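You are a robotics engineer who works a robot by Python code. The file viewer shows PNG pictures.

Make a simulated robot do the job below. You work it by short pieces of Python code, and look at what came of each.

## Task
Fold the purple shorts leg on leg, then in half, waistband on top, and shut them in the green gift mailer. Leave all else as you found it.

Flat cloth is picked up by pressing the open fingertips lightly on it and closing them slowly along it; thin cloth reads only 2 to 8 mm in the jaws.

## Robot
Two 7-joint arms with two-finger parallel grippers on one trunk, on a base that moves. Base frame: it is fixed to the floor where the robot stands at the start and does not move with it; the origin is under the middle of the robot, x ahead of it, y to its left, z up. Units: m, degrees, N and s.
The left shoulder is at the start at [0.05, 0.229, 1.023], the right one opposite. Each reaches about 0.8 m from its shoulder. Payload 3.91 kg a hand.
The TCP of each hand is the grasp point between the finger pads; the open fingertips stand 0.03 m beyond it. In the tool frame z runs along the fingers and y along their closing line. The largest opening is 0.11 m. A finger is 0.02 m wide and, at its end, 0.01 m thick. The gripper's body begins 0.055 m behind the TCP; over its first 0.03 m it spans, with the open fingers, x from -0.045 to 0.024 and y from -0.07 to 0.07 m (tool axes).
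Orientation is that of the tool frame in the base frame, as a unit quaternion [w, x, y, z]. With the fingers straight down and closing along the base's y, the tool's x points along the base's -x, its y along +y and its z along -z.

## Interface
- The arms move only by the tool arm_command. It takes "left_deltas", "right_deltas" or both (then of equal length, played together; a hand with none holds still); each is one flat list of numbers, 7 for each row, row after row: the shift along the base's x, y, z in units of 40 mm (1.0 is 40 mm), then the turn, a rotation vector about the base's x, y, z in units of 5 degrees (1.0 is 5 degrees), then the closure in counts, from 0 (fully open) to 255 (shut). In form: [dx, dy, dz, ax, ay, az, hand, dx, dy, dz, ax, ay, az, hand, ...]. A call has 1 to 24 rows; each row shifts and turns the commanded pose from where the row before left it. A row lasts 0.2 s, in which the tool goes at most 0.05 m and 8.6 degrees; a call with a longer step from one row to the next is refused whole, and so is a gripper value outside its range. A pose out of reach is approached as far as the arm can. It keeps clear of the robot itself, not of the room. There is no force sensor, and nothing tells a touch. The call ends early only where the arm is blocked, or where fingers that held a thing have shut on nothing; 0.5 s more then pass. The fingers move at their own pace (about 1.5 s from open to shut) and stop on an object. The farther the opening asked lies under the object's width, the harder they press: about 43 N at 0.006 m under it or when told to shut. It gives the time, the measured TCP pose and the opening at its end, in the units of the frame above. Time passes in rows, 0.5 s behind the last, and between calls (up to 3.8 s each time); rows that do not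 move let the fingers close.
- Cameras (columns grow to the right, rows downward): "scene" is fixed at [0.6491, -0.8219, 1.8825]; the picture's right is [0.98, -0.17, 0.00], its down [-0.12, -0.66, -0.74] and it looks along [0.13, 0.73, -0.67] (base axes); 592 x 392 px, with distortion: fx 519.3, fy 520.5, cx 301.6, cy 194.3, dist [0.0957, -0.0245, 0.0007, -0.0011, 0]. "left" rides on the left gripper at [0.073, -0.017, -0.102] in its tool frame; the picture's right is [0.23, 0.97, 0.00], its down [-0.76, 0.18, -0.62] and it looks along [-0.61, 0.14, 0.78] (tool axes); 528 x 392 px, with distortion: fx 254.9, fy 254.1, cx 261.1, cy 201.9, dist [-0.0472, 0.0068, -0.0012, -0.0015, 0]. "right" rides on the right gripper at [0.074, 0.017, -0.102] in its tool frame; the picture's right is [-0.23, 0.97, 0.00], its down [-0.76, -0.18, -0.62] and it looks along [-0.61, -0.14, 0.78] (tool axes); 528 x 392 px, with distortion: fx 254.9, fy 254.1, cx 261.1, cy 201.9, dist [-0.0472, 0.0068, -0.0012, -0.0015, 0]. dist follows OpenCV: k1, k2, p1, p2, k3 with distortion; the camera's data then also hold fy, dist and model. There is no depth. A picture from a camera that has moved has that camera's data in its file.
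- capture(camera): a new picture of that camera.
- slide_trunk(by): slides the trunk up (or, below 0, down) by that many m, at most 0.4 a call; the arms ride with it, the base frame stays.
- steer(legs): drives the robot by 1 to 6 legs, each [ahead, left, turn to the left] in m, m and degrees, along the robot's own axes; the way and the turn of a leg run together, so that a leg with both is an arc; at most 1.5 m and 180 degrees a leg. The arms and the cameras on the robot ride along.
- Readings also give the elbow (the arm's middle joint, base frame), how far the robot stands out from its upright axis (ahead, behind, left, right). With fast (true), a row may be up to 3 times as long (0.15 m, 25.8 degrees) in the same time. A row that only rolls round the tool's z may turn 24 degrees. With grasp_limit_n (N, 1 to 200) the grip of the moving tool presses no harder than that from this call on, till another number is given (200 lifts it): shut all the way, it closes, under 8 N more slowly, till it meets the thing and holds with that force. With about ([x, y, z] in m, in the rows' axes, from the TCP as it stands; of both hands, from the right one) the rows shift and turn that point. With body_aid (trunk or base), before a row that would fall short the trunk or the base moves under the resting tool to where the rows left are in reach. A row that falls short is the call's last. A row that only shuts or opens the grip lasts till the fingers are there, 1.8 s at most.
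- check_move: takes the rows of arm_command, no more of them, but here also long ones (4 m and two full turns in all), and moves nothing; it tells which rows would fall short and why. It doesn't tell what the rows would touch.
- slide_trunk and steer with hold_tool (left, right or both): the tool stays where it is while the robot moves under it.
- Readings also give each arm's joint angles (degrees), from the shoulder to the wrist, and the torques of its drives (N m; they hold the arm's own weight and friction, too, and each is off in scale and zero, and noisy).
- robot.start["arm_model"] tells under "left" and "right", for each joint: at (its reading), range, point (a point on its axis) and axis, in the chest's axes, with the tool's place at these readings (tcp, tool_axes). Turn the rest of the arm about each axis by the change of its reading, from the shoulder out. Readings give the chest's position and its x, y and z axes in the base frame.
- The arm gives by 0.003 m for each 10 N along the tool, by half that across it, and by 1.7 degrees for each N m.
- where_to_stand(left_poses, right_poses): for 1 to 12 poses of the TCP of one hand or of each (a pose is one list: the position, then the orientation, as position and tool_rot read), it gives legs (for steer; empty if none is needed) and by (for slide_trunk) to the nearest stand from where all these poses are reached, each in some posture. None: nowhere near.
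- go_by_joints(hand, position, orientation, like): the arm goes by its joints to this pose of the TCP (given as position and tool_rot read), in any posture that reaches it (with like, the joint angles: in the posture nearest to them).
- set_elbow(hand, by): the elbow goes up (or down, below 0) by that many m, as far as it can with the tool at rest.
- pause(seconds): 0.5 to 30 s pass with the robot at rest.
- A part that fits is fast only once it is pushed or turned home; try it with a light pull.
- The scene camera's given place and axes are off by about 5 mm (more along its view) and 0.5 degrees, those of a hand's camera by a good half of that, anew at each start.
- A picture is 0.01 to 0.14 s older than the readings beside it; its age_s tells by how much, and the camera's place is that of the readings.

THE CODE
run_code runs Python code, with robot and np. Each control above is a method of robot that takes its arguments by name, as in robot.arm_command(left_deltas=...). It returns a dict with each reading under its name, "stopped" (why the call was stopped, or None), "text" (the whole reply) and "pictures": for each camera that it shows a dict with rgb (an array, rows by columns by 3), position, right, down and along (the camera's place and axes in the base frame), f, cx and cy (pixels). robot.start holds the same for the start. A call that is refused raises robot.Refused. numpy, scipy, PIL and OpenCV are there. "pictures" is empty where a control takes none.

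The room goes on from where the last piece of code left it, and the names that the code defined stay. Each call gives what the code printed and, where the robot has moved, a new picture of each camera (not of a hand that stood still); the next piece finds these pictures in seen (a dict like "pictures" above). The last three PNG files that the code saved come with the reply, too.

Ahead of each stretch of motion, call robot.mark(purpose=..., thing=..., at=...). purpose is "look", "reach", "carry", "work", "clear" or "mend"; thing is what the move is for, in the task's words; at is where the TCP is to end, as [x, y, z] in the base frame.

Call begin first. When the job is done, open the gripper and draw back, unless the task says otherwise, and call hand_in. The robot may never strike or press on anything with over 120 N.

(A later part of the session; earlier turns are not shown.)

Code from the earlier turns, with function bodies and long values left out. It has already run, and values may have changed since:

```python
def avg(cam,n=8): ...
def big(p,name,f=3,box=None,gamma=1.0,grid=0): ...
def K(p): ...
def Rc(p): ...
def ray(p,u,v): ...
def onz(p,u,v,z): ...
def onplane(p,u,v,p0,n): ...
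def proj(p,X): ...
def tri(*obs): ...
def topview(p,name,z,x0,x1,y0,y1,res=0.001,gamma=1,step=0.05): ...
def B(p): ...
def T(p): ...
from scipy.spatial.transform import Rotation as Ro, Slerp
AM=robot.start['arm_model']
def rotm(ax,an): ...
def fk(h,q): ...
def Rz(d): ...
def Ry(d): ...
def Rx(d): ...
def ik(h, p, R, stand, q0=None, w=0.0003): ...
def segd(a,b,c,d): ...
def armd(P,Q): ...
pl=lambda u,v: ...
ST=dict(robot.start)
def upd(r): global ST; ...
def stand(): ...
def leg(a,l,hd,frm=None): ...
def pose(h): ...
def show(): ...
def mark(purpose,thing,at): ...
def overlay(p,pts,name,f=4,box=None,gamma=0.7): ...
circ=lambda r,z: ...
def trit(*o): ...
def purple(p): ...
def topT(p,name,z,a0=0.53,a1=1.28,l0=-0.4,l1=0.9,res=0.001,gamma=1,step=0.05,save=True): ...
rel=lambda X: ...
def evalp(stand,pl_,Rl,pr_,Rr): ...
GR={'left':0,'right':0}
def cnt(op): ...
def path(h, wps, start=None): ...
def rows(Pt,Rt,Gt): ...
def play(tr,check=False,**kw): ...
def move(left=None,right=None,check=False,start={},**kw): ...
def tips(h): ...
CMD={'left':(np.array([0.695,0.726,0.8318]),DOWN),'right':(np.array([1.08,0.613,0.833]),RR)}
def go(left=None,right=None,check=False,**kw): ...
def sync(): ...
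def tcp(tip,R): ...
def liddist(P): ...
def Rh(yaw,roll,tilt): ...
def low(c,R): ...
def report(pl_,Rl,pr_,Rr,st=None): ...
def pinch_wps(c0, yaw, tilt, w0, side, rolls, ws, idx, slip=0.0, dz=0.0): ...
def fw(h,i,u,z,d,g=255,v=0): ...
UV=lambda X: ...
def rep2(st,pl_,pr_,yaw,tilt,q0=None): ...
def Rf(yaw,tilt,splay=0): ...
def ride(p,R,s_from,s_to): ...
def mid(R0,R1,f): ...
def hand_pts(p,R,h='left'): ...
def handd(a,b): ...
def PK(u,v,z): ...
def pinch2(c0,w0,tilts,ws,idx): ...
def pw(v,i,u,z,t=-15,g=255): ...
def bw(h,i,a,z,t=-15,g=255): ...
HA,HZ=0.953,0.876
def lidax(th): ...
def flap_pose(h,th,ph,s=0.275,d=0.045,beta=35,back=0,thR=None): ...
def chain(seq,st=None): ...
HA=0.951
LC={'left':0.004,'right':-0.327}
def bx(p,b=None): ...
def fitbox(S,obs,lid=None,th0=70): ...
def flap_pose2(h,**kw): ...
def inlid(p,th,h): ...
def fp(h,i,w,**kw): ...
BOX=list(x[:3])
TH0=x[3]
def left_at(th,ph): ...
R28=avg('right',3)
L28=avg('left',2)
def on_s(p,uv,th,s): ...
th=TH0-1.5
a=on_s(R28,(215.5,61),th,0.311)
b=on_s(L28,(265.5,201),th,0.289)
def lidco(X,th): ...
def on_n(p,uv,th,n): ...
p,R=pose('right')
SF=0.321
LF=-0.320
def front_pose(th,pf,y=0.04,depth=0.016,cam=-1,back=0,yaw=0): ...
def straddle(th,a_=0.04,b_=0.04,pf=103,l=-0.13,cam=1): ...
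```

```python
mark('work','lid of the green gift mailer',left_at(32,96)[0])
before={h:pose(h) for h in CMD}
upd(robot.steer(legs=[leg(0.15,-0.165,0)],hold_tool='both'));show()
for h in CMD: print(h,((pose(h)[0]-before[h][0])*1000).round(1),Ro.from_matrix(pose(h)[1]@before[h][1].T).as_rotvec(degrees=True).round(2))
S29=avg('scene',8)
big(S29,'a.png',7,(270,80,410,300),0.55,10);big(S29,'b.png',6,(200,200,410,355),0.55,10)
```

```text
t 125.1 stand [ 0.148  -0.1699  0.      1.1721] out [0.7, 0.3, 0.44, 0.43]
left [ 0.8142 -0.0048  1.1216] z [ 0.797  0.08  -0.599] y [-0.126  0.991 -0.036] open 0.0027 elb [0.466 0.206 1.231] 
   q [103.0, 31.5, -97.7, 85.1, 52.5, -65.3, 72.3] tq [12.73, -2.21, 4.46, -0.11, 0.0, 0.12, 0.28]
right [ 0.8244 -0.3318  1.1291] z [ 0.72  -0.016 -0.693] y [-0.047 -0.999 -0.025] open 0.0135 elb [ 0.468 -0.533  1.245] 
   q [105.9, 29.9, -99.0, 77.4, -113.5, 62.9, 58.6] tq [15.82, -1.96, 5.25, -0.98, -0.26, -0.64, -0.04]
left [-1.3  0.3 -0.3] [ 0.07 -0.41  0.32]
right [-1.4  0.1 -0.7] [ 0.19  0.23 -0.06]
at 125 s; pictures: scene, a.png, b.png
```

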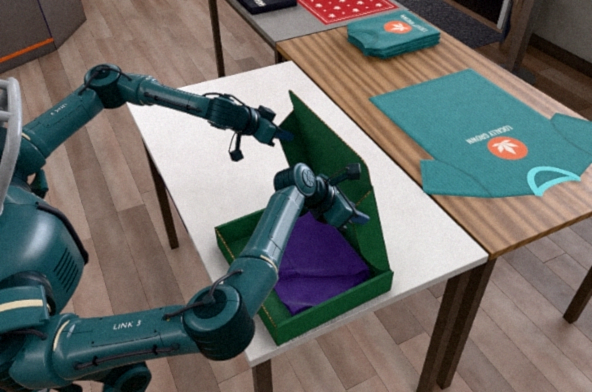

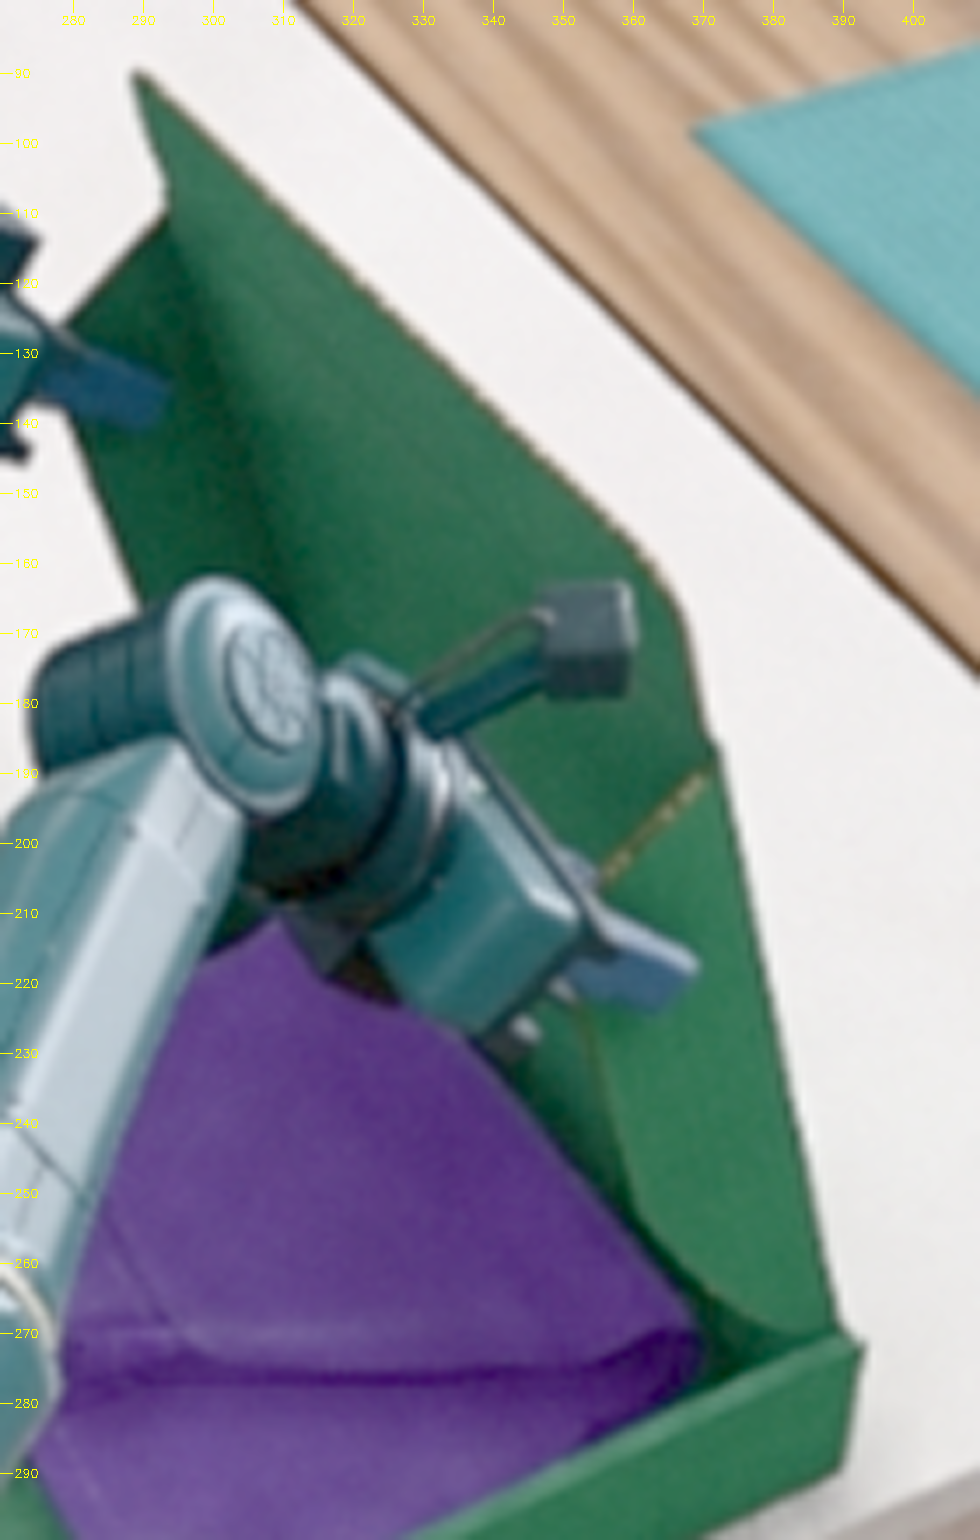

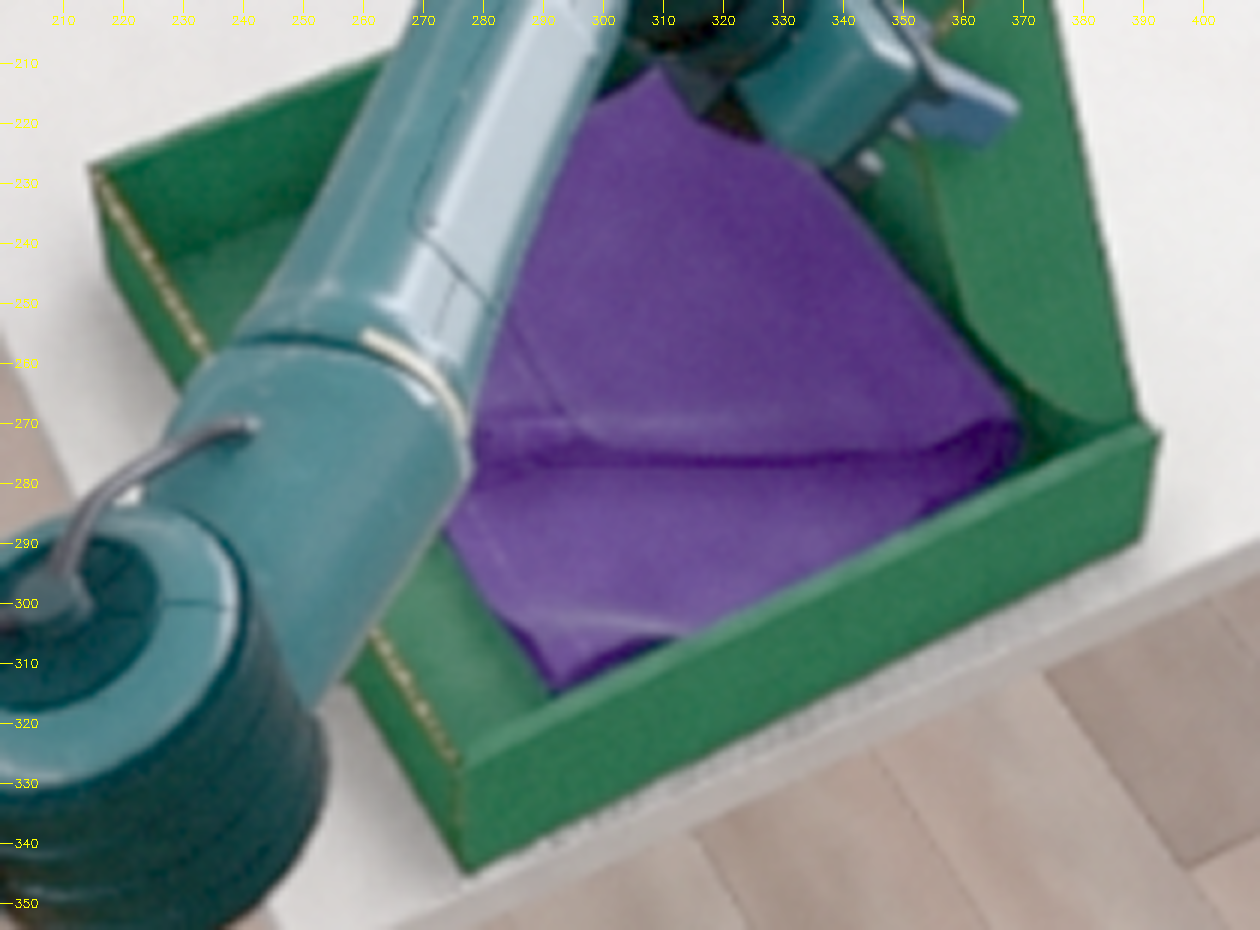

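```python
x=fitbox(S29,{'FLt':(214,226.7),'FRb':(277.5,345.3),'FRt':(276.7,327.3),'BRt':(393,271.5),'BRb':(390,289.7)},{(0.315,0.0085):(293.7,108.5),(0.319,-0.321):(371.5,186.5)})
BOX=list(x[:3]);TH0=x[3];sync()
PL0,RL0_=CMD['left'];PH0=95
for h in CMD: print(h,inlid(pose(h)[0],TH0,h))
def low_wps(t0,t1,n,first=False):
    Lw=[];Rw=[]
    for i in range(1,n+1):
        t=t0+(t1-t0)*i/n;f=min(1,i/3) if first else 1
        Lw.append((i,*left_at(t,PH0+2*f),GR['left']))
        Rw.append(fp('right',i,0.009,th=t,ph=94+6*f,d=0.048,beta=np.interp(t,[31,40,55,74],[1,5,17,30]),s=np.interp(t,[31,40,55,74],[0.298,0.298,0.288,0.278])))
    return Lw,Rw
Lw,Rw=low_wps(TH0,46,9,True)
r=go(Lw,Rw,check=True)
if 'every row is in reach' in r['text']:
    go(Lw,Rw)
    S30=avg('scene',6);R30=avg('right',3);L30=avg('left',3)
    big(S30,'a.png',5,(200,130,420,355),0.55,10);big(R30,'b.png',3,(60,0,460,290),0.5,20);big(L30,'c.png',3,(60,0,460,290),0.5,20)
```

```text
[-0.0046 -0.0111  2.4621 74.0692] [ 1.4  0.4 -0.2  0.3 -0.1  0.8 -0.1 -0.3 -0.1  0.   0.1  0.2 -0.7 -1.1
  0. ]
left {'s': np.float64(0.2705), 'd': np.float64(0.0529), 'ph': np.float64(89.0)}
right {'s': np.float64(0.2788), 'd': np.float64(0.0546), 'ph': np.float64(92.9)}
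left_deltas max step 0.015020425068848873 3.189243697578381
right_deltas max step 0.015952525063887377 2.2653321764669516
every row is in reach
left at [ 0.7129 -0.0109  1.0357] err mm [-0.6  0.   1.8] deg [ 0.1 -0.3  0.2] open 0.0027 tq [9.28, -1.74, 3.59, 0.93, -0.01, 0.31, 0.33]
right at [ 0.7144 -0.3309  1.054 ] err mm [-0.6  0.1 -0.6] deg [-0.1 -0.2 -0.1] open 0.009 tq [13.65, -2.65, 6.36, -0.33, -0.69, -0.43, -0.01]
at 127 s; pictures: scene, right, left, a.png, b.png, c.png
```

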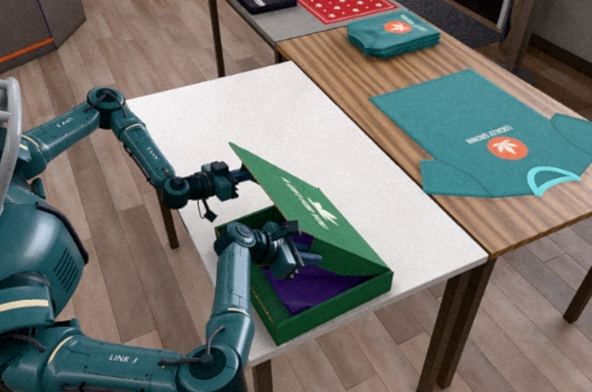

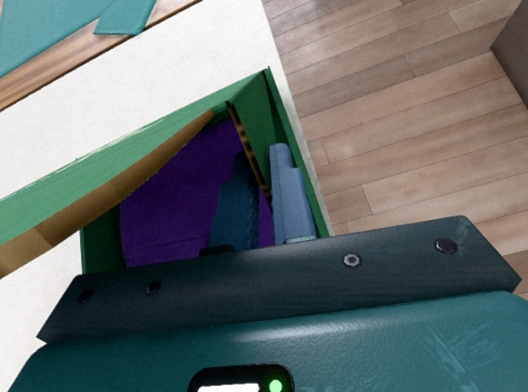

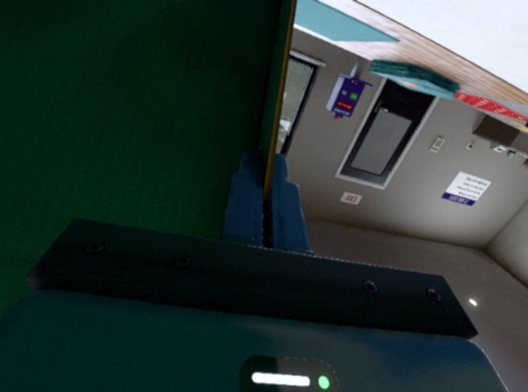

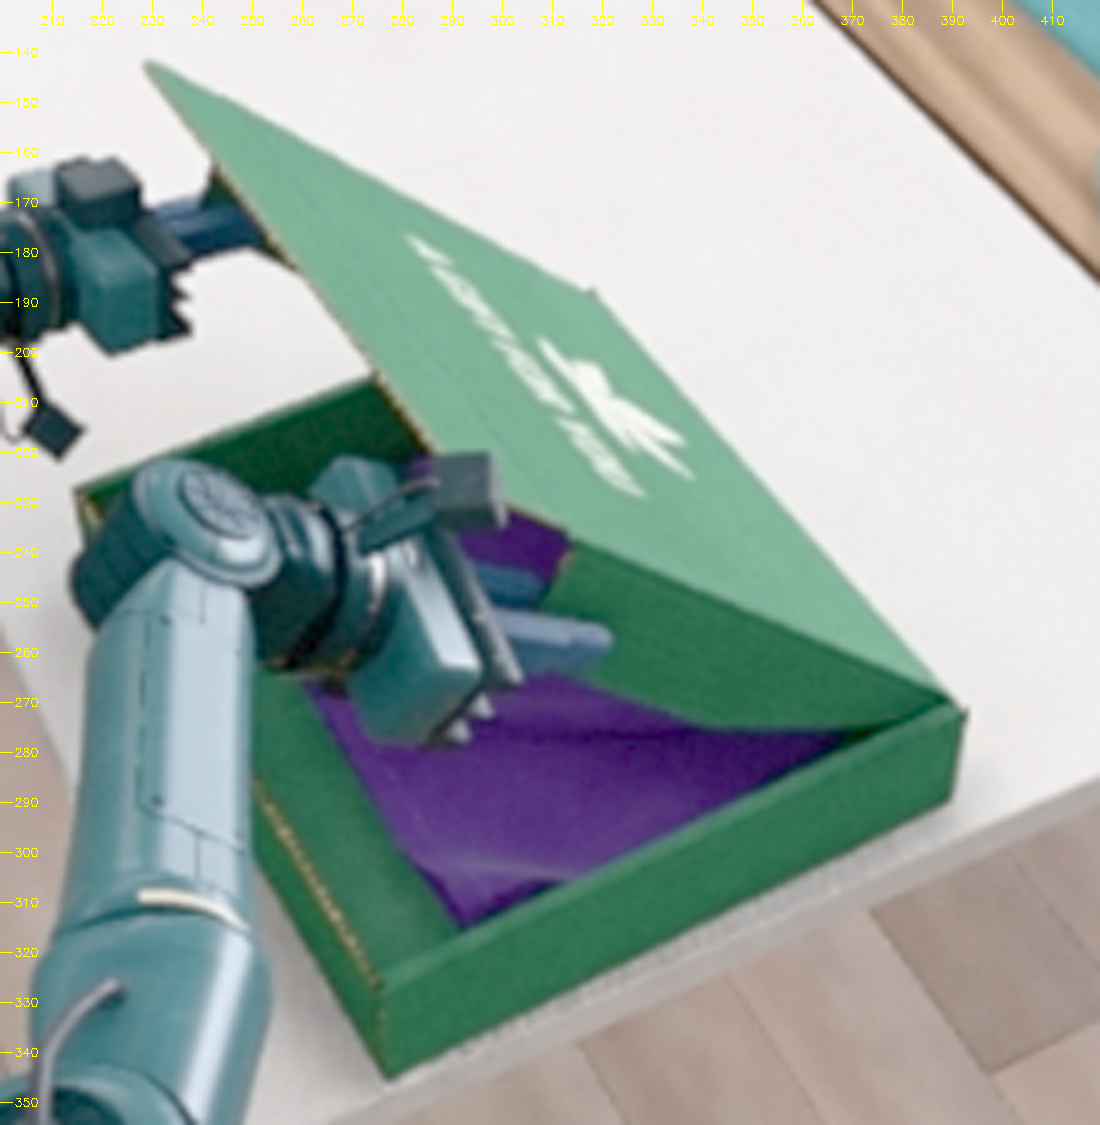

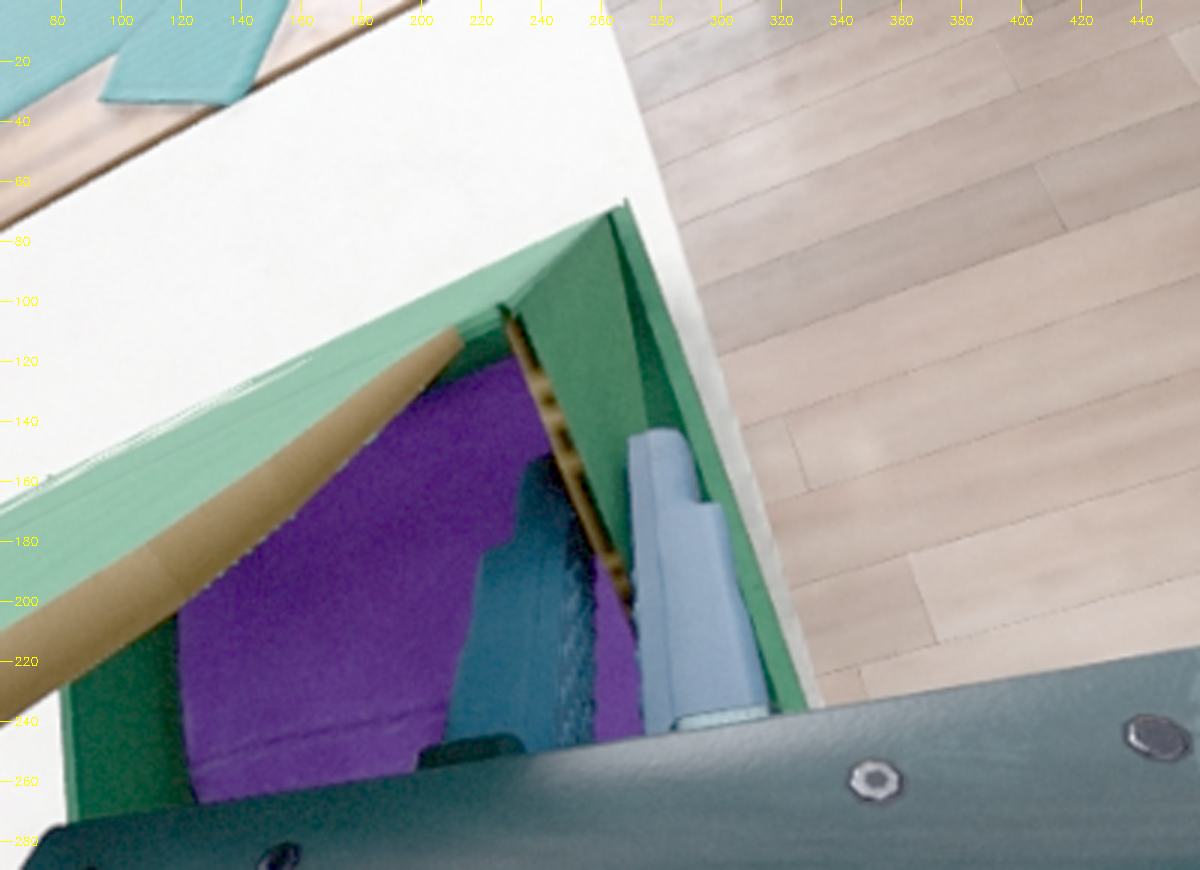

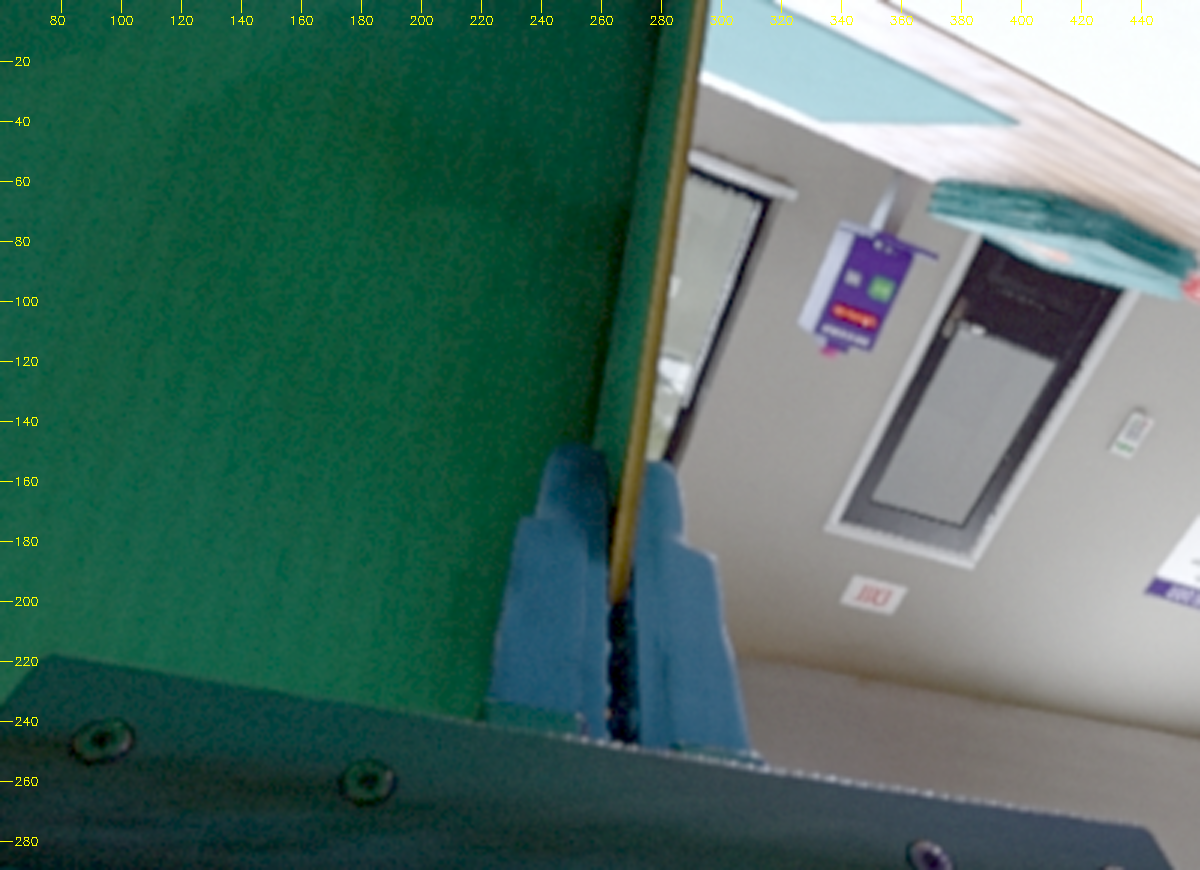

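```python
x=fitbox(S30,{'FLt':(214.3,227),'FRb':(277.5,345.5),'FRt':(276.7,327),'BRt':(393,271.5),'BRb':(390,289.7)},{(0.319,-0.325):(313.5,236.5),(0.38,0.0):(228.3,141.8)})
def low2(t0,t1,n,b1):
    Lw=[];Rw=[]
    for i in range(1,n+1):
        t=t0+(t1-t0)*i/n
        Lw.append((i,*left_at(t,PH0+2),GR['left']))
        Rw.append(fp('right',i,0.009,th=t,ph=100,d=0.048,beta=np.interp(t,[31,46],[b1,9.8]),s=np.interp(t,[31,46],[0.302,0.294])))
    return Lw,Rw
Lw,Rw=low2(46,31,6,6)
r=go(Lw,Rw,check=True)
print(hand_pts(*Lw[-1][1:3])[:,2].min())
```

```text
[-0.0049 -0.0102  2.5458 45.6895] [ 0.8 -0.  -0.3 -0.2 -0.2  0.8 -0.4 -0.6 -0.4 -0.3  0.2  0.1  0.3  0.3
 -0. ]
left_deltas max step 0.012025030834989682 2.5000000000000138
right_deltas max step 0.013167321848022303 1.8795082621900265
right hand would fall short: row 6 (row 6: joint 3, 5 at its end (1 is at the shoulder); short by 0.008 m and 1.0 degrees; another posture of the arm reaches the last pose; with body_aid the robot looks for a place from which the rows are in reach)
0.864803367432972
at 127 s; pictures: scene
```

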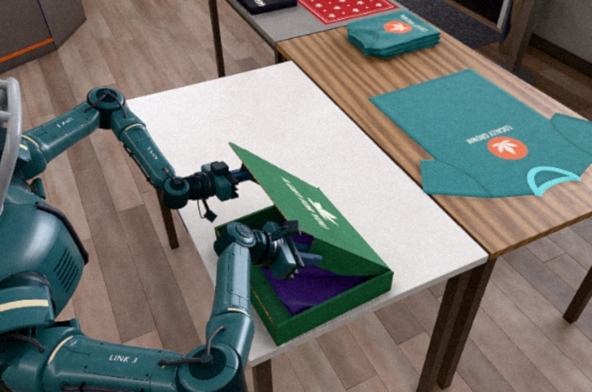

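```python
def right_out(t,yaw,w,beta,s):
    p,R=flap_pose2('right',th=t,ph=100,d=0.048,beta=beta,s=s)
    tip=p+R@np.array([0,0.0045,0.028]);nh=Rz(BOX[2])@lidax(t)[1]
    R2=rotm(nh,np.radians(-yaw))@R
    return tip-R2@np.array([0,w/2,0.028]),R2
print(right_out(31,30,0.03,8,0.298)[1][:,2])
Lw=[];Rw=[];n=8
for i in range(1,n+1):
    t=46-15*i/n;w=min(0.03,0.009+0.007*i)
    Lw.append((i,*left_at(t,PH0+2),GR['left']))
    Rw.append((i,*right_out(t,32*i/n,w,9.8,0.294+0.002*i/n),cnt(w)))
chain([(k,Lw[k][1:3],Rw[k][1:3]) for k in(3,7)])
r=go(Lw,Rw,check=True)
if 'every row is in reach' in r['text'] and Rw[-1][2][1,2]>0.3:
    go(Lw,Rw);show()
    S31=avg('scene',6);R31=avg('right',3);L31=avg('left',3)
    big(S31,'a.png',5,(190,130,420,355),0.55,10);big(R31,'b.png',2.5,(0,0,528,290),0.5,20);big(L31,'c.png',2.5,(0,0,528,290),0.5,20)
```

```text
[ 0.7949  0.5088 -0.3304]
3 [  82.   38. -113.  115.  -18.  -88.  118.] 0.0 [  91.   55. -103.  120. -157.   47.   99.] 0.0 arm 0.317 hand 0.182 zmin 0.912 wr [ 0.51 -0.03  1.01]
7 [  76.   35. -118.  111.  -31.  -94.  124.] 0.0 [  47.   62.  -64.  118. -161.   23.   77.] 0.0 arm 0.325 hand 0.214 zmin 0.865 wr [ 0.49 -0.03  0.95]
left_deltas max step 0.009019086142815786 1.8750000000000187
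right_deltas max step 0.010140144416852879 4.417487630357429
every row is in reach
left at [ 0.6802 -0.0116  0.9706] err mm [-0.2  0.8  0.6] deg [ 0.2 -0.4  0. ] open 0.0027 tq [9.55, -2.22, 3.51, 2.66, -0.44, 0.49, 0.25]
right at [ 0.6727 -0.3398  0.9923] err mm [-0.2 -0.4  0.7] deg [-0.1 -0.2 -0.1] open 0.0303 tq [9.77, 1.61, 4.98, 3.28, -0.09, -0.93, -0.08]
t 129.6 stand [ 0.1482 -0.1697  0.      1.1728] out [0.56, 0.3, 0.46, 0.56]
left [ 0.6802 -0.0116  0.9706] z [0.988 0.109 0.113] y [-0.096  0.989 -0.111] open 0.0027 elb [0.451 0.226 1.098] 
   q [75.7, 35.0, -117.8, 110.3, -31.4, -94.0, 124.3] tq [9.55, -2.22, 3.51, 2.66, -0.44, 0.49, 0.25]
right [ 0.6727 -0.3398  0.9923] z [ 0.796  0.53  -0.292] y [ 0.394 -0.821 -0.414] open 0.0303 elb [ 0.323 -0.665  1.074] 
   q [48.1, 62.9, -65.5, 118.0, -164.0, 22.4, 80.8] tq [9.77, 1.61, 4.98, 3.28, -0.09, -0.93, -0.08]
at 130 s; pictures: scene, right, left, a.png, b.png, c.png
```

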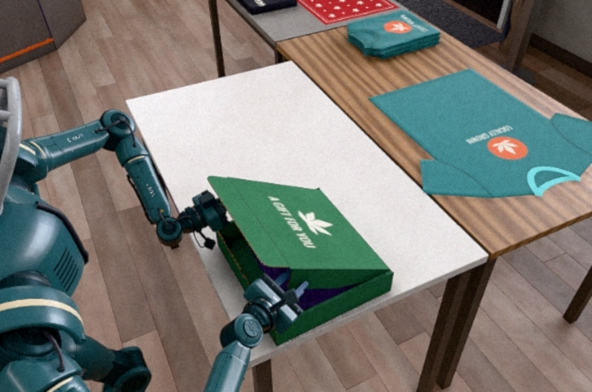

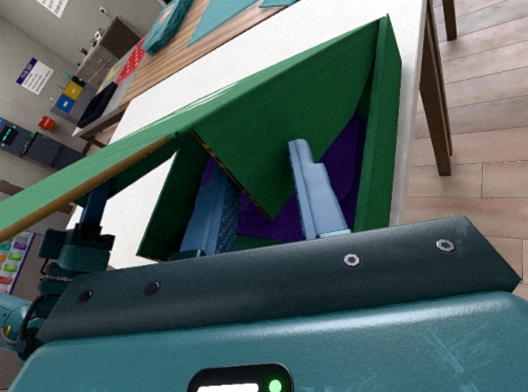

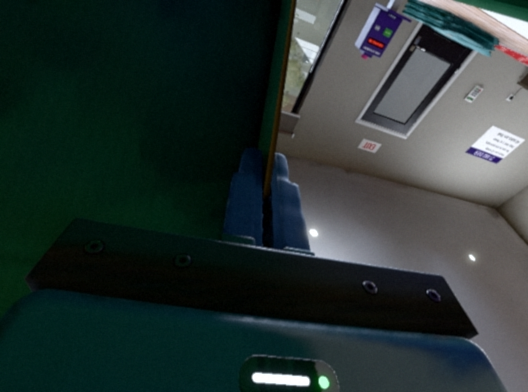

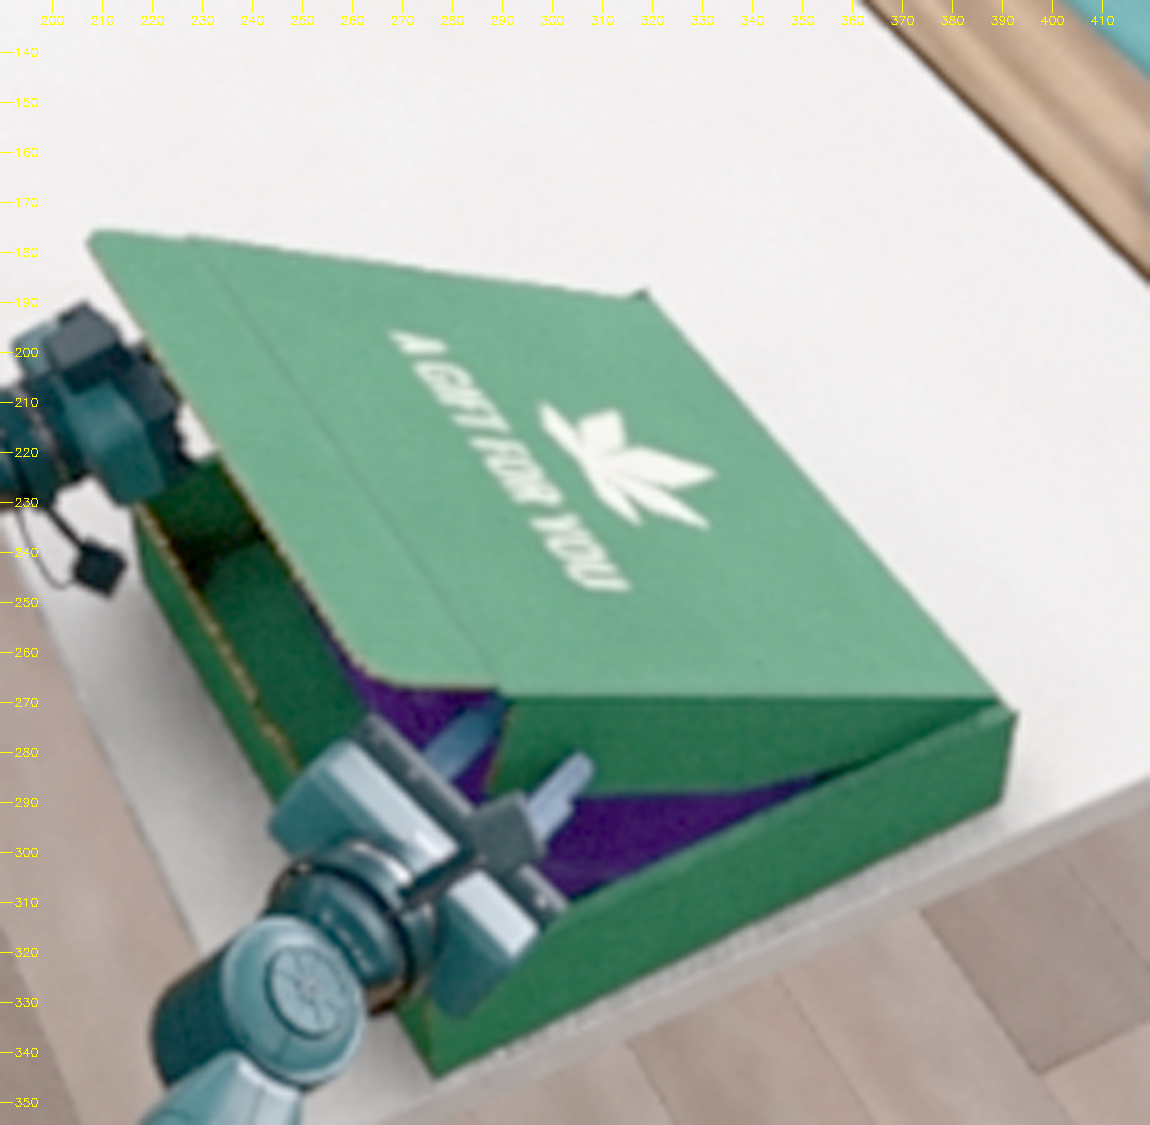

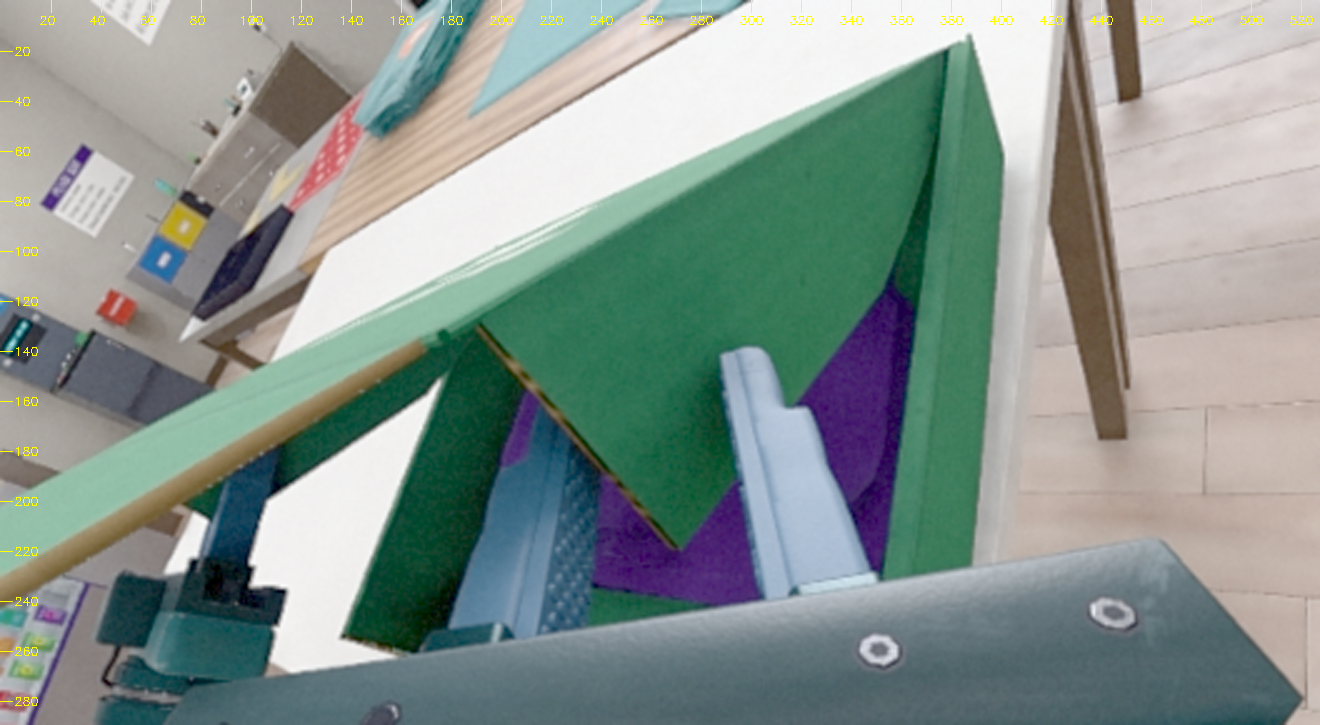

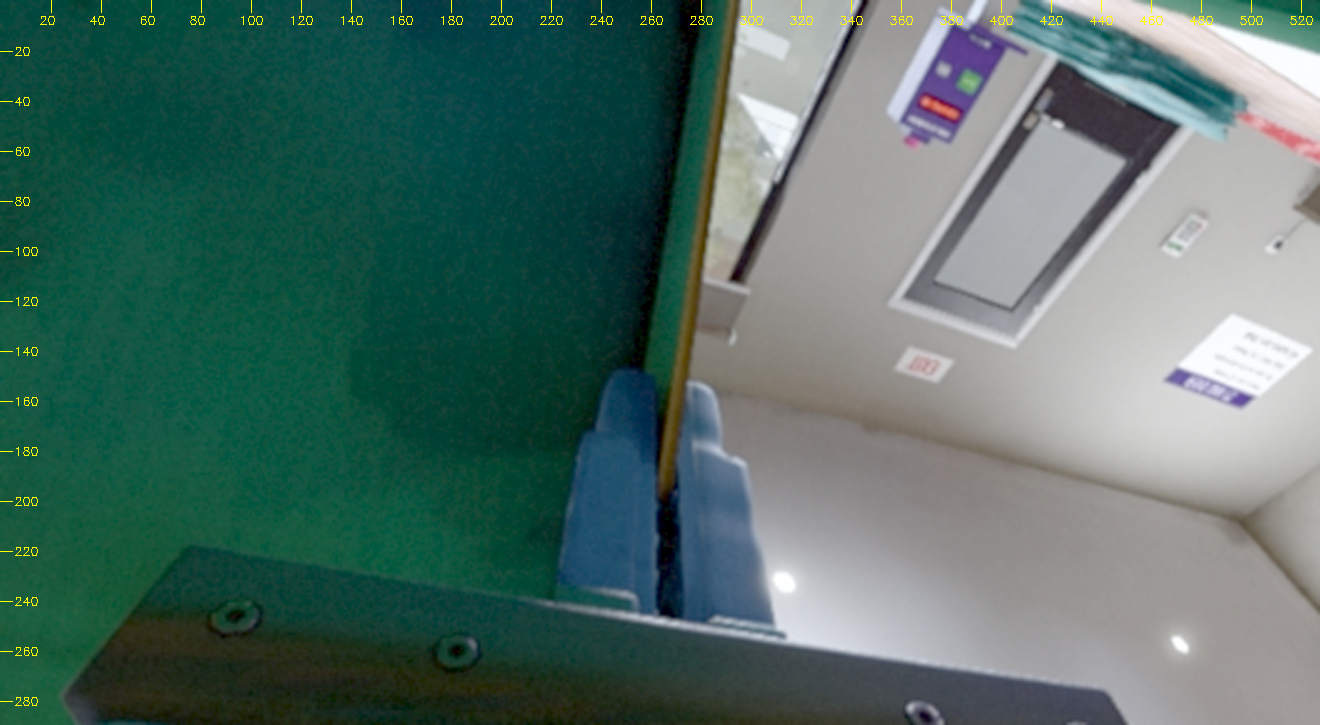

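```python
show()
```

```text
t 129.6 stand [ 0.1482 -0.1697  0.      1.1728] out [0.56, 0.3, 0.46, 0.56]
left [ 0.6802 -0.0116  0.9706] z [0.988 0.109 0.113] y [-0.096  0.989 -0.111] open 0.0027 elb [0.451 0.226 1.098] 
   q [75.7, 35.0, -117.8, 110.3, -31.4, -94.0, 124.3] tq [9.55, -2.22, 3.51, 2.66, -0.44, 0.49, 0.25]
right [ 0.6727 -0.3398  0.9923] z [ 0.796  0.53  -0.292] y [ 0.394 -0.821 -0.414] open 0.0303 elb [ 0.323 -0.665  1.074] 
   q [48.1, 62.9, -65.5, 118.0, -164.0, 22.4, 80.8] tq [9.77, 1.61, 4.98, 3.28, -0.09, -0.93, -0.08]
at 130 s; pictures: none, as the robot has not moved
```

```python
S32=avg('scene');L32=avg('left',4);R32=avg('right',4)
big(S32,'s.png',4,(180,100,440,300),0.8,20);big(L32,'l.png',2,None,0.8,40);big(R32,'r.png',2,None,0.8,40)
print(AM['right']['range'],AM['left']['range'])
```

```text
[[-66.0, 170.0], [-23.0, 147.0], [-147.0, 147.0], [2.0, 144.0], [-164.0, 164.0], [-115.0, 115.0], [-172.0, 172.0]] [[-66.0, 170.0], [-23.0, 147.0], [-147.0, 147.0], [2.0, 144.0], [-164.0, 164.0], [-115.0, 115.0], [-172.0, 172.0]]
at 130 s; pictures: s.png, l.png, r.png
```

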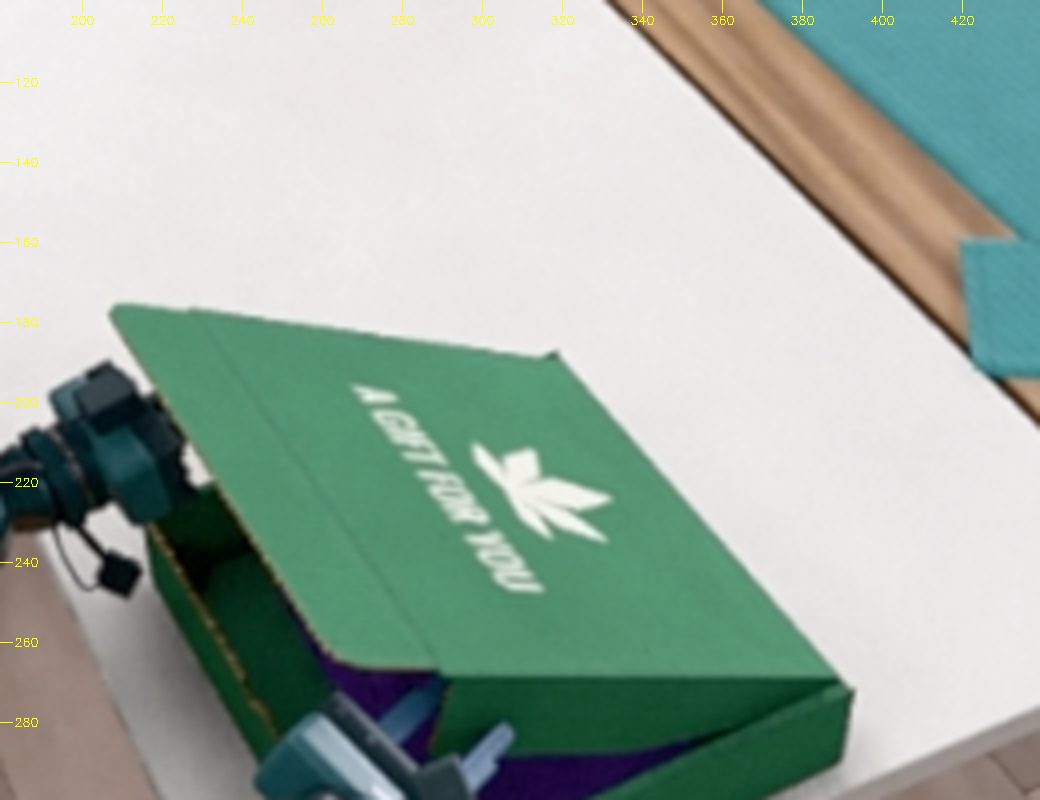

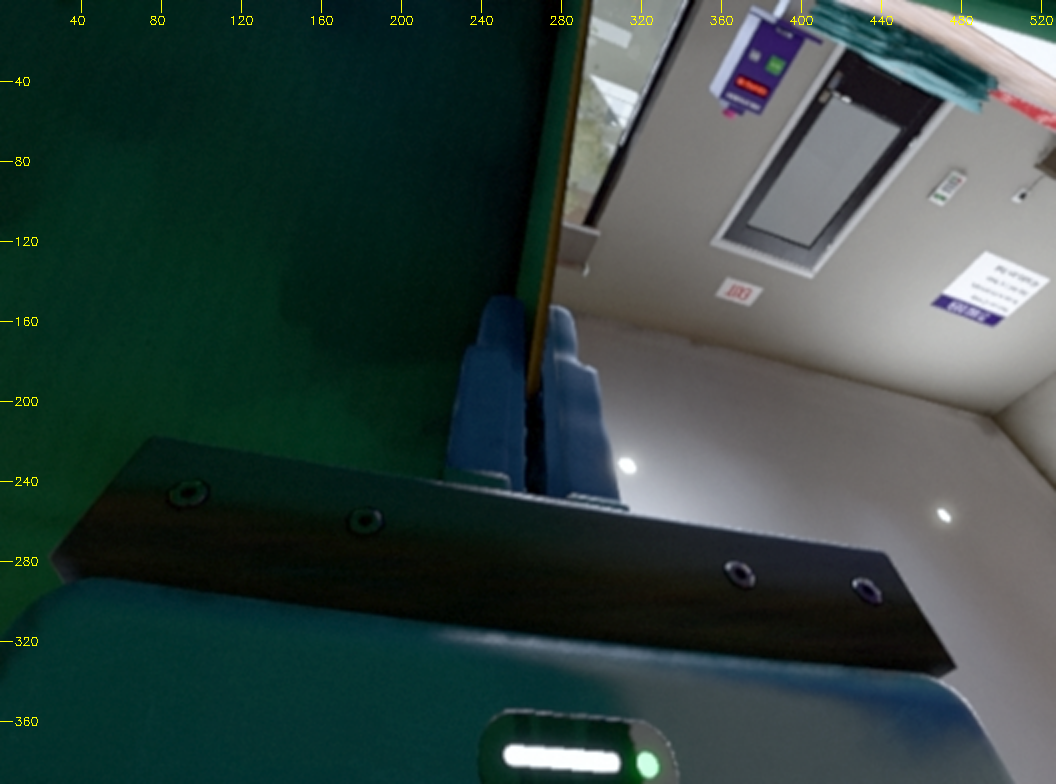

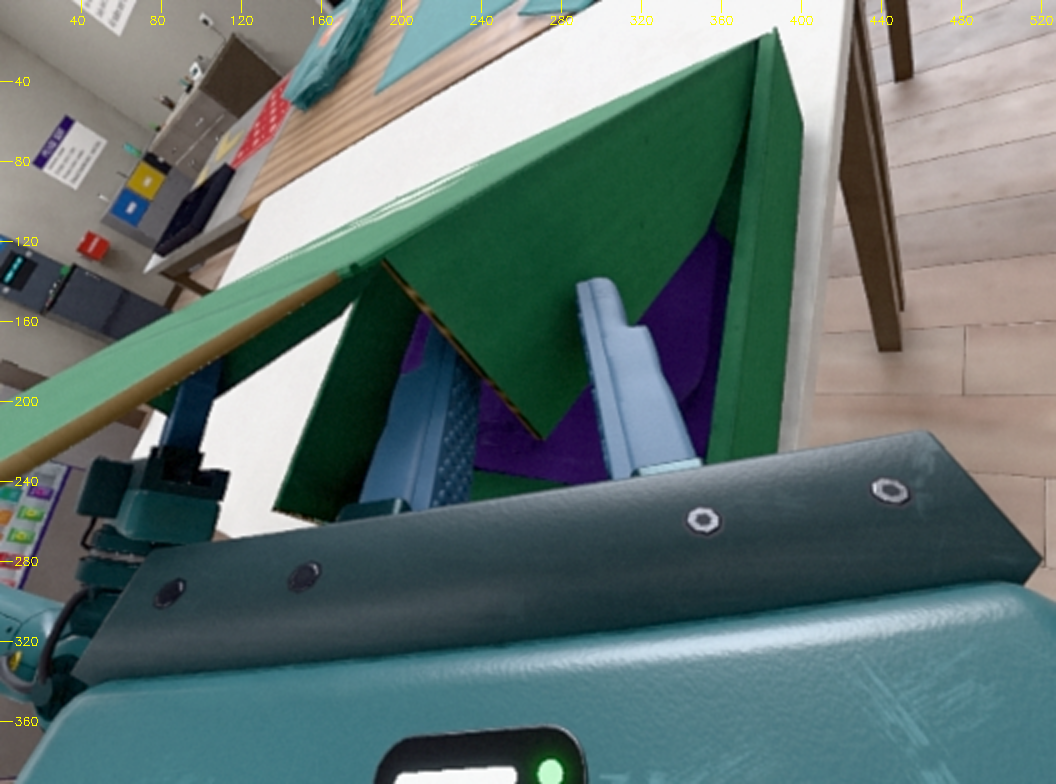

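```python
from scipy.spatial import cKDTree
def lid_cloud(th,pf):
    sh,nh=lidax(th);p=np.radians(pf);yh=sh*np.cos(p)+nh*np.sin(p);o=np.array([HA,0,HZ]);e=np.array([0,1.,0]);pts=[]
    for s in np.arange(0,SF+.001,.004):
        for l in np.arange(LC['right'],LC['left']+.001,.004): pts.append(o+s*sh+l*e)
        for y in np.arange(0,0.065,.004):
            if s<=SF-0.0075-0.29*y:
                pts.append(o+s*sh+(LC['right']-0.08*y)*e+y*nh);pts.append(o+s*sh+(LC['left']+0.04*y)*e+y*nh)
    for y in np.arange(0,0.069,.004):
        for l in np.arange(LF,-0.001+.001,.004): pts.append(o+SF*sh+y*yh+l*e)
    return bx(np.array(pts))
def box_cloud():
    pts=[]
    for z in np.arange(0.803,0.876,0.004):
        for l in np.arange(-0.338,0.014,.004): pts+= [[0.628,l,z],[0.953,l,z]]
        for a in np.arange(0.628,0.954,.004): pts+=[[a,-0.338,z],[a,0.014,z]]
    return bx(np.array(pts))
BXC=box_cloud()
def fing_pts(p,R,w):
    pts=[[x,s*(w/2+y),z] for s in(-1,1) for x in(-0.01,0,0.01) for z in np.arange(-0.055,0.031,0.005) for y in((0,0.005,0.01) if z>0.002 else(0,0.008,0.016))]
    return np.array(pts)@R.T+p
def body_pts(p,R,h):
    pts=[[x,y,z] for x in np.linspace(-0.045,0.024,8) for y in np.linspace(-0.07,0.07,15) for z in(-0.055,-0.07,-0.085)]
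    return np.vstack([np.array(pts)@R.T+p,hand_pts(p,R,h)])
def clear(h,wps,th,pf,start=None):
    P,Rr,G=path(h,wps,start or CMD[h]);tr=cKDTree(np.vstack([lid_cloud(th,pf),BXC]))
    for i,(p,R,g) in enumerate(zip(P,Rr,G)):
        w=0.11*(1-g/255);print(i,p.round(3),'body',tr.query(body_pts(p,R,h))[0].min().round(3),'fing',tr.query(fing_pts(p,R,w))[0].min().round(3))
p0,R0=CMD['right'];pt,Rt=front_pose(31,0,back=0.045)
print(pt,Rt.round(2),Ro.from_matrix(Rt@R0.T).magnitude()*57.3)
W=[(3,p0-0.055*R0[:,2]+[0,0,-0.004],R0,cnt(0.03)),(8,np.array([0.615,-0.425,1.02]),mid(R0,Rt,0.3),cnt(0.03)),(18,pt,Rt,cnt(0.03))]
clear('right',W,31,0)
r=go(None,W,check=True)
```

```text
[ 0.6465 -0.3963  1.0619] [[ 0.86 -0.51 -0.04]
 [ 0.04 -0.02  1.  ]
 [-0.52 -0.86  0.  ]] 101.0448496085168
0 [ 0.673 -0.339  0.992] body 0.019 fing 0.001
1 [ 0.654 -0.349  0.996] body 0.029 fing 0.001
2 [ 0.639 -0.358  1.   ] body 0.041 fing 0.009
3 [ 0.629 -0.369  1.004] body 0.051 fing 0.023
4 [ 0.625 -0.381  1.007] body 0.057 fing 0.033
5 [ 0.621 -0.396  1.01 ] body 0.068 fing 0.044
6 [ 0.618 -0.41   1.013] body 0.083 fing 0.053
7 [ 0.616 -0.421  1.017] body 0.095 fing 0.06
8 [ 0.615 -0.425  1.02 ] body 0.102 fing 0.062
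9 [ 0.615 -0.425  1.024] body 0.106 fing 0.061
10 [ 0.616 -0.425  1.027] body 0.11 fing 0.059
11 [ 0.617 -0.424  1.031] body 0.114 fing 0.056
12 [ 0.619 -0.423  1.035] body 0.118 fing 0.053
13 [ 0.622 -0.421  1.039] body 0.121 fing 0.05
14 [ 0.625 -0.419  1.044] body 0.123 fing 0.046
15 [ 0.629 -0.415  1.048] body 0.124 fing 0.043
16 [ 0.634 -0.41   1.053] body 0.123 fing 0.04
17 [ 0.64  -0.404  1.057] body 0.119 fing 0.036
18 [ 0.646 -0.396  1.062] body 0.11 fing 0.033
right_deltas max step 0.021280013970944003 7.072618493667548
every row is in reach
at 130 s; pictures: scene
```

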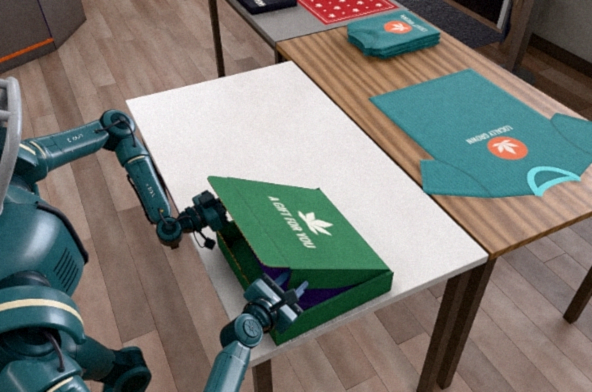

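```python
W2=[(2,W[0][1],W[0][2],W[0][3]),(5,*W[1][1:]),(11,*W[2][1:]),(12,*front_pose(31,0),250),(15,*front_pose(29,35),250),(18,*front_pose(24,70),250),(21,*front_pose(16,100),250),(22,*front_pose(10,100),250),(24,*front_pose(10,100,back=0.06),230)]
r=go(None,W2,check=True)
st=stand();q=ST['right_joint angles']
P,Rr,G=path('right',W2,CMD['right'])
for i,(p,R) in enumerate(zip(P,Rr)):
    q,e,PP=ik('right',p,R,st,q);print(i,q.round(),round(e,3),'elb',PP[3].round(2),'wr',PP[5].round(2))
```

```text
right_deltas max step 0.04500000000000002 13.333333333333348
every row is in reach
0 [  46.   62.  -63.  118. -161.   23.   77.] 0.0 elb [ 0.32 -0.66  1.07] wr [ 0.52 -0.44  1.05]
1 [  39.   67.  -57.  123. -161.   23.   77.] 0.0 elb [ 0.29 -0.68  1.07] wr [ 0.5  -0.45  1.05]
2 [  35.   72.  -53.  127. -161.   21.   78.] 0.0 elb [ 0.27 -0.69  1.09] wr [ 0.48 -0.47  1.06]
3 [  48.   79.  -65.  124. -129.   12.   60.] 0.0 elb [ 0.26 -0.7   1.13] wr [ 0.48 -0.5   1.07]
4 [ 37.  81. -50. 120. -71.  18.  11.] 0.0 elb [ 0.25 -0.7   1.13] wr [ 0.5  -0.54  1.09]
5 [ 34.  81. -44. 115. -52.  28.   1.] 0.0 elb [ 0.25 -0.7   1.13] wr [ 0.51 -0.57  1.09]
6 [ 37.  77. -43. 109. -45.  40.   4.] 0.0 elb [ 0.26 -0.7   1.12] wr [ 0.53 -0.58  1.1 ]
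7 [ 41.  72. -44. 102. -41.  50.  10.] 0.0 elb [ 0.28 -0.69  1.1 ] wr [ 0.56 -0.59  1.1 ]
8 [ 45.  67. -45.  94. -38.  60.  16.] 0.0 elb [ 0.3  -0.68  1.09] wr [ 0.59 -0.6   1.1 ]
9 [ 48.  62. -46.  87. -34.  68.  22.] 0.0 elb [ 0.32 -0.67  1.08] wr [ 0.62 -0.6   1.09]
10 [ 50.  57. -47.  81. -29.  74.  28.] 0.0 elb [ 0.34 -0.65  1.07] wr [ 0.64 -0.59  1.08]
11 [ 50.  53. -48.  76. -24.  79.  33.] 0.0 elb [ 0.36 -0.64  1.06] wr [ 0.65 -0.59  1.06]
12 [ 50.  51. -49.  81. -26.  72.  35.] 0.0 elb [ 0.37 -0.63  1.05] wr [ 0.65 -0.54  1.06]
13 [ 48.  51. -46.  82. -28.  72.  23.] 0.0 elb [ 0.36 -0.63  1.04] wr [ 0.65 -0.54  1.06]
14 [ 44.  50. -44.  82. -29.  73.  10.] 0.0 elb [ 0.36 -0.63  1.03] wr [ 0.64 -0.54  1.04]
15 [ 42.  49. -41.  82. -31.  74.  -3.] 0.0 elb [ 0.35 -0.62  1.02] wr [ 0.64 -0.54  1.03]
16 [ 39.  47. -39.  80. -34.  75. -17.] 0.0 elb [ 0.35 -0.62  1.01] wr [ 0.64 -0.54  1.01]
17 [ 37.  45. -37.  78. -36.  77. -31.] 0.0 elb [ 0.35 -0.61  1.  ] wr [ 0.64 -0.54  1.  ]
18 [ 35.  43. -35.  76. -39.  78. -46.] 0.0 elb [ 0.35 -0.6   0.99] wr [ 0.64 -0.54  0.98]
19 [ 34.  40. -33.  73. -41.  80. -59.] 0.0 elb [ 0.35 -0.59  0.98] wr [ 0.64 -0.54  0.96]
20 [ 33.  38. -31.  70. -44.  82. -74.] 0.0 elb [ 0.35 -0.58  0.97] wr [ 0.65 -0.54  0.95]
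21 [ 33.  35. -30.  66. -46.  85. -89.] 0.0 elb [ 0.35 -0.57  0.96] wr [ 0.65 -0.54  0.92]
22 [ 32.  33. -30.  60. -48.  87. -99.] 0.0 elb [ 0.35 -0.56  0.95] wr [ 0.65 -0.54  0.89]
23 [  32.   34.  -29.   58.  -47.   89. -100.] 0.0 elb [ 0.35 -0.56  0.96] wr [ 0.65 -0.56  0.89]
24 [  35.   35.  -29.   51.  -46.   96. -102.] 0.0 elb [ 0.36 -0.57  0.97] wr [ 0.65 -0.6   0.89]
at 130 s; pictures: scene
```

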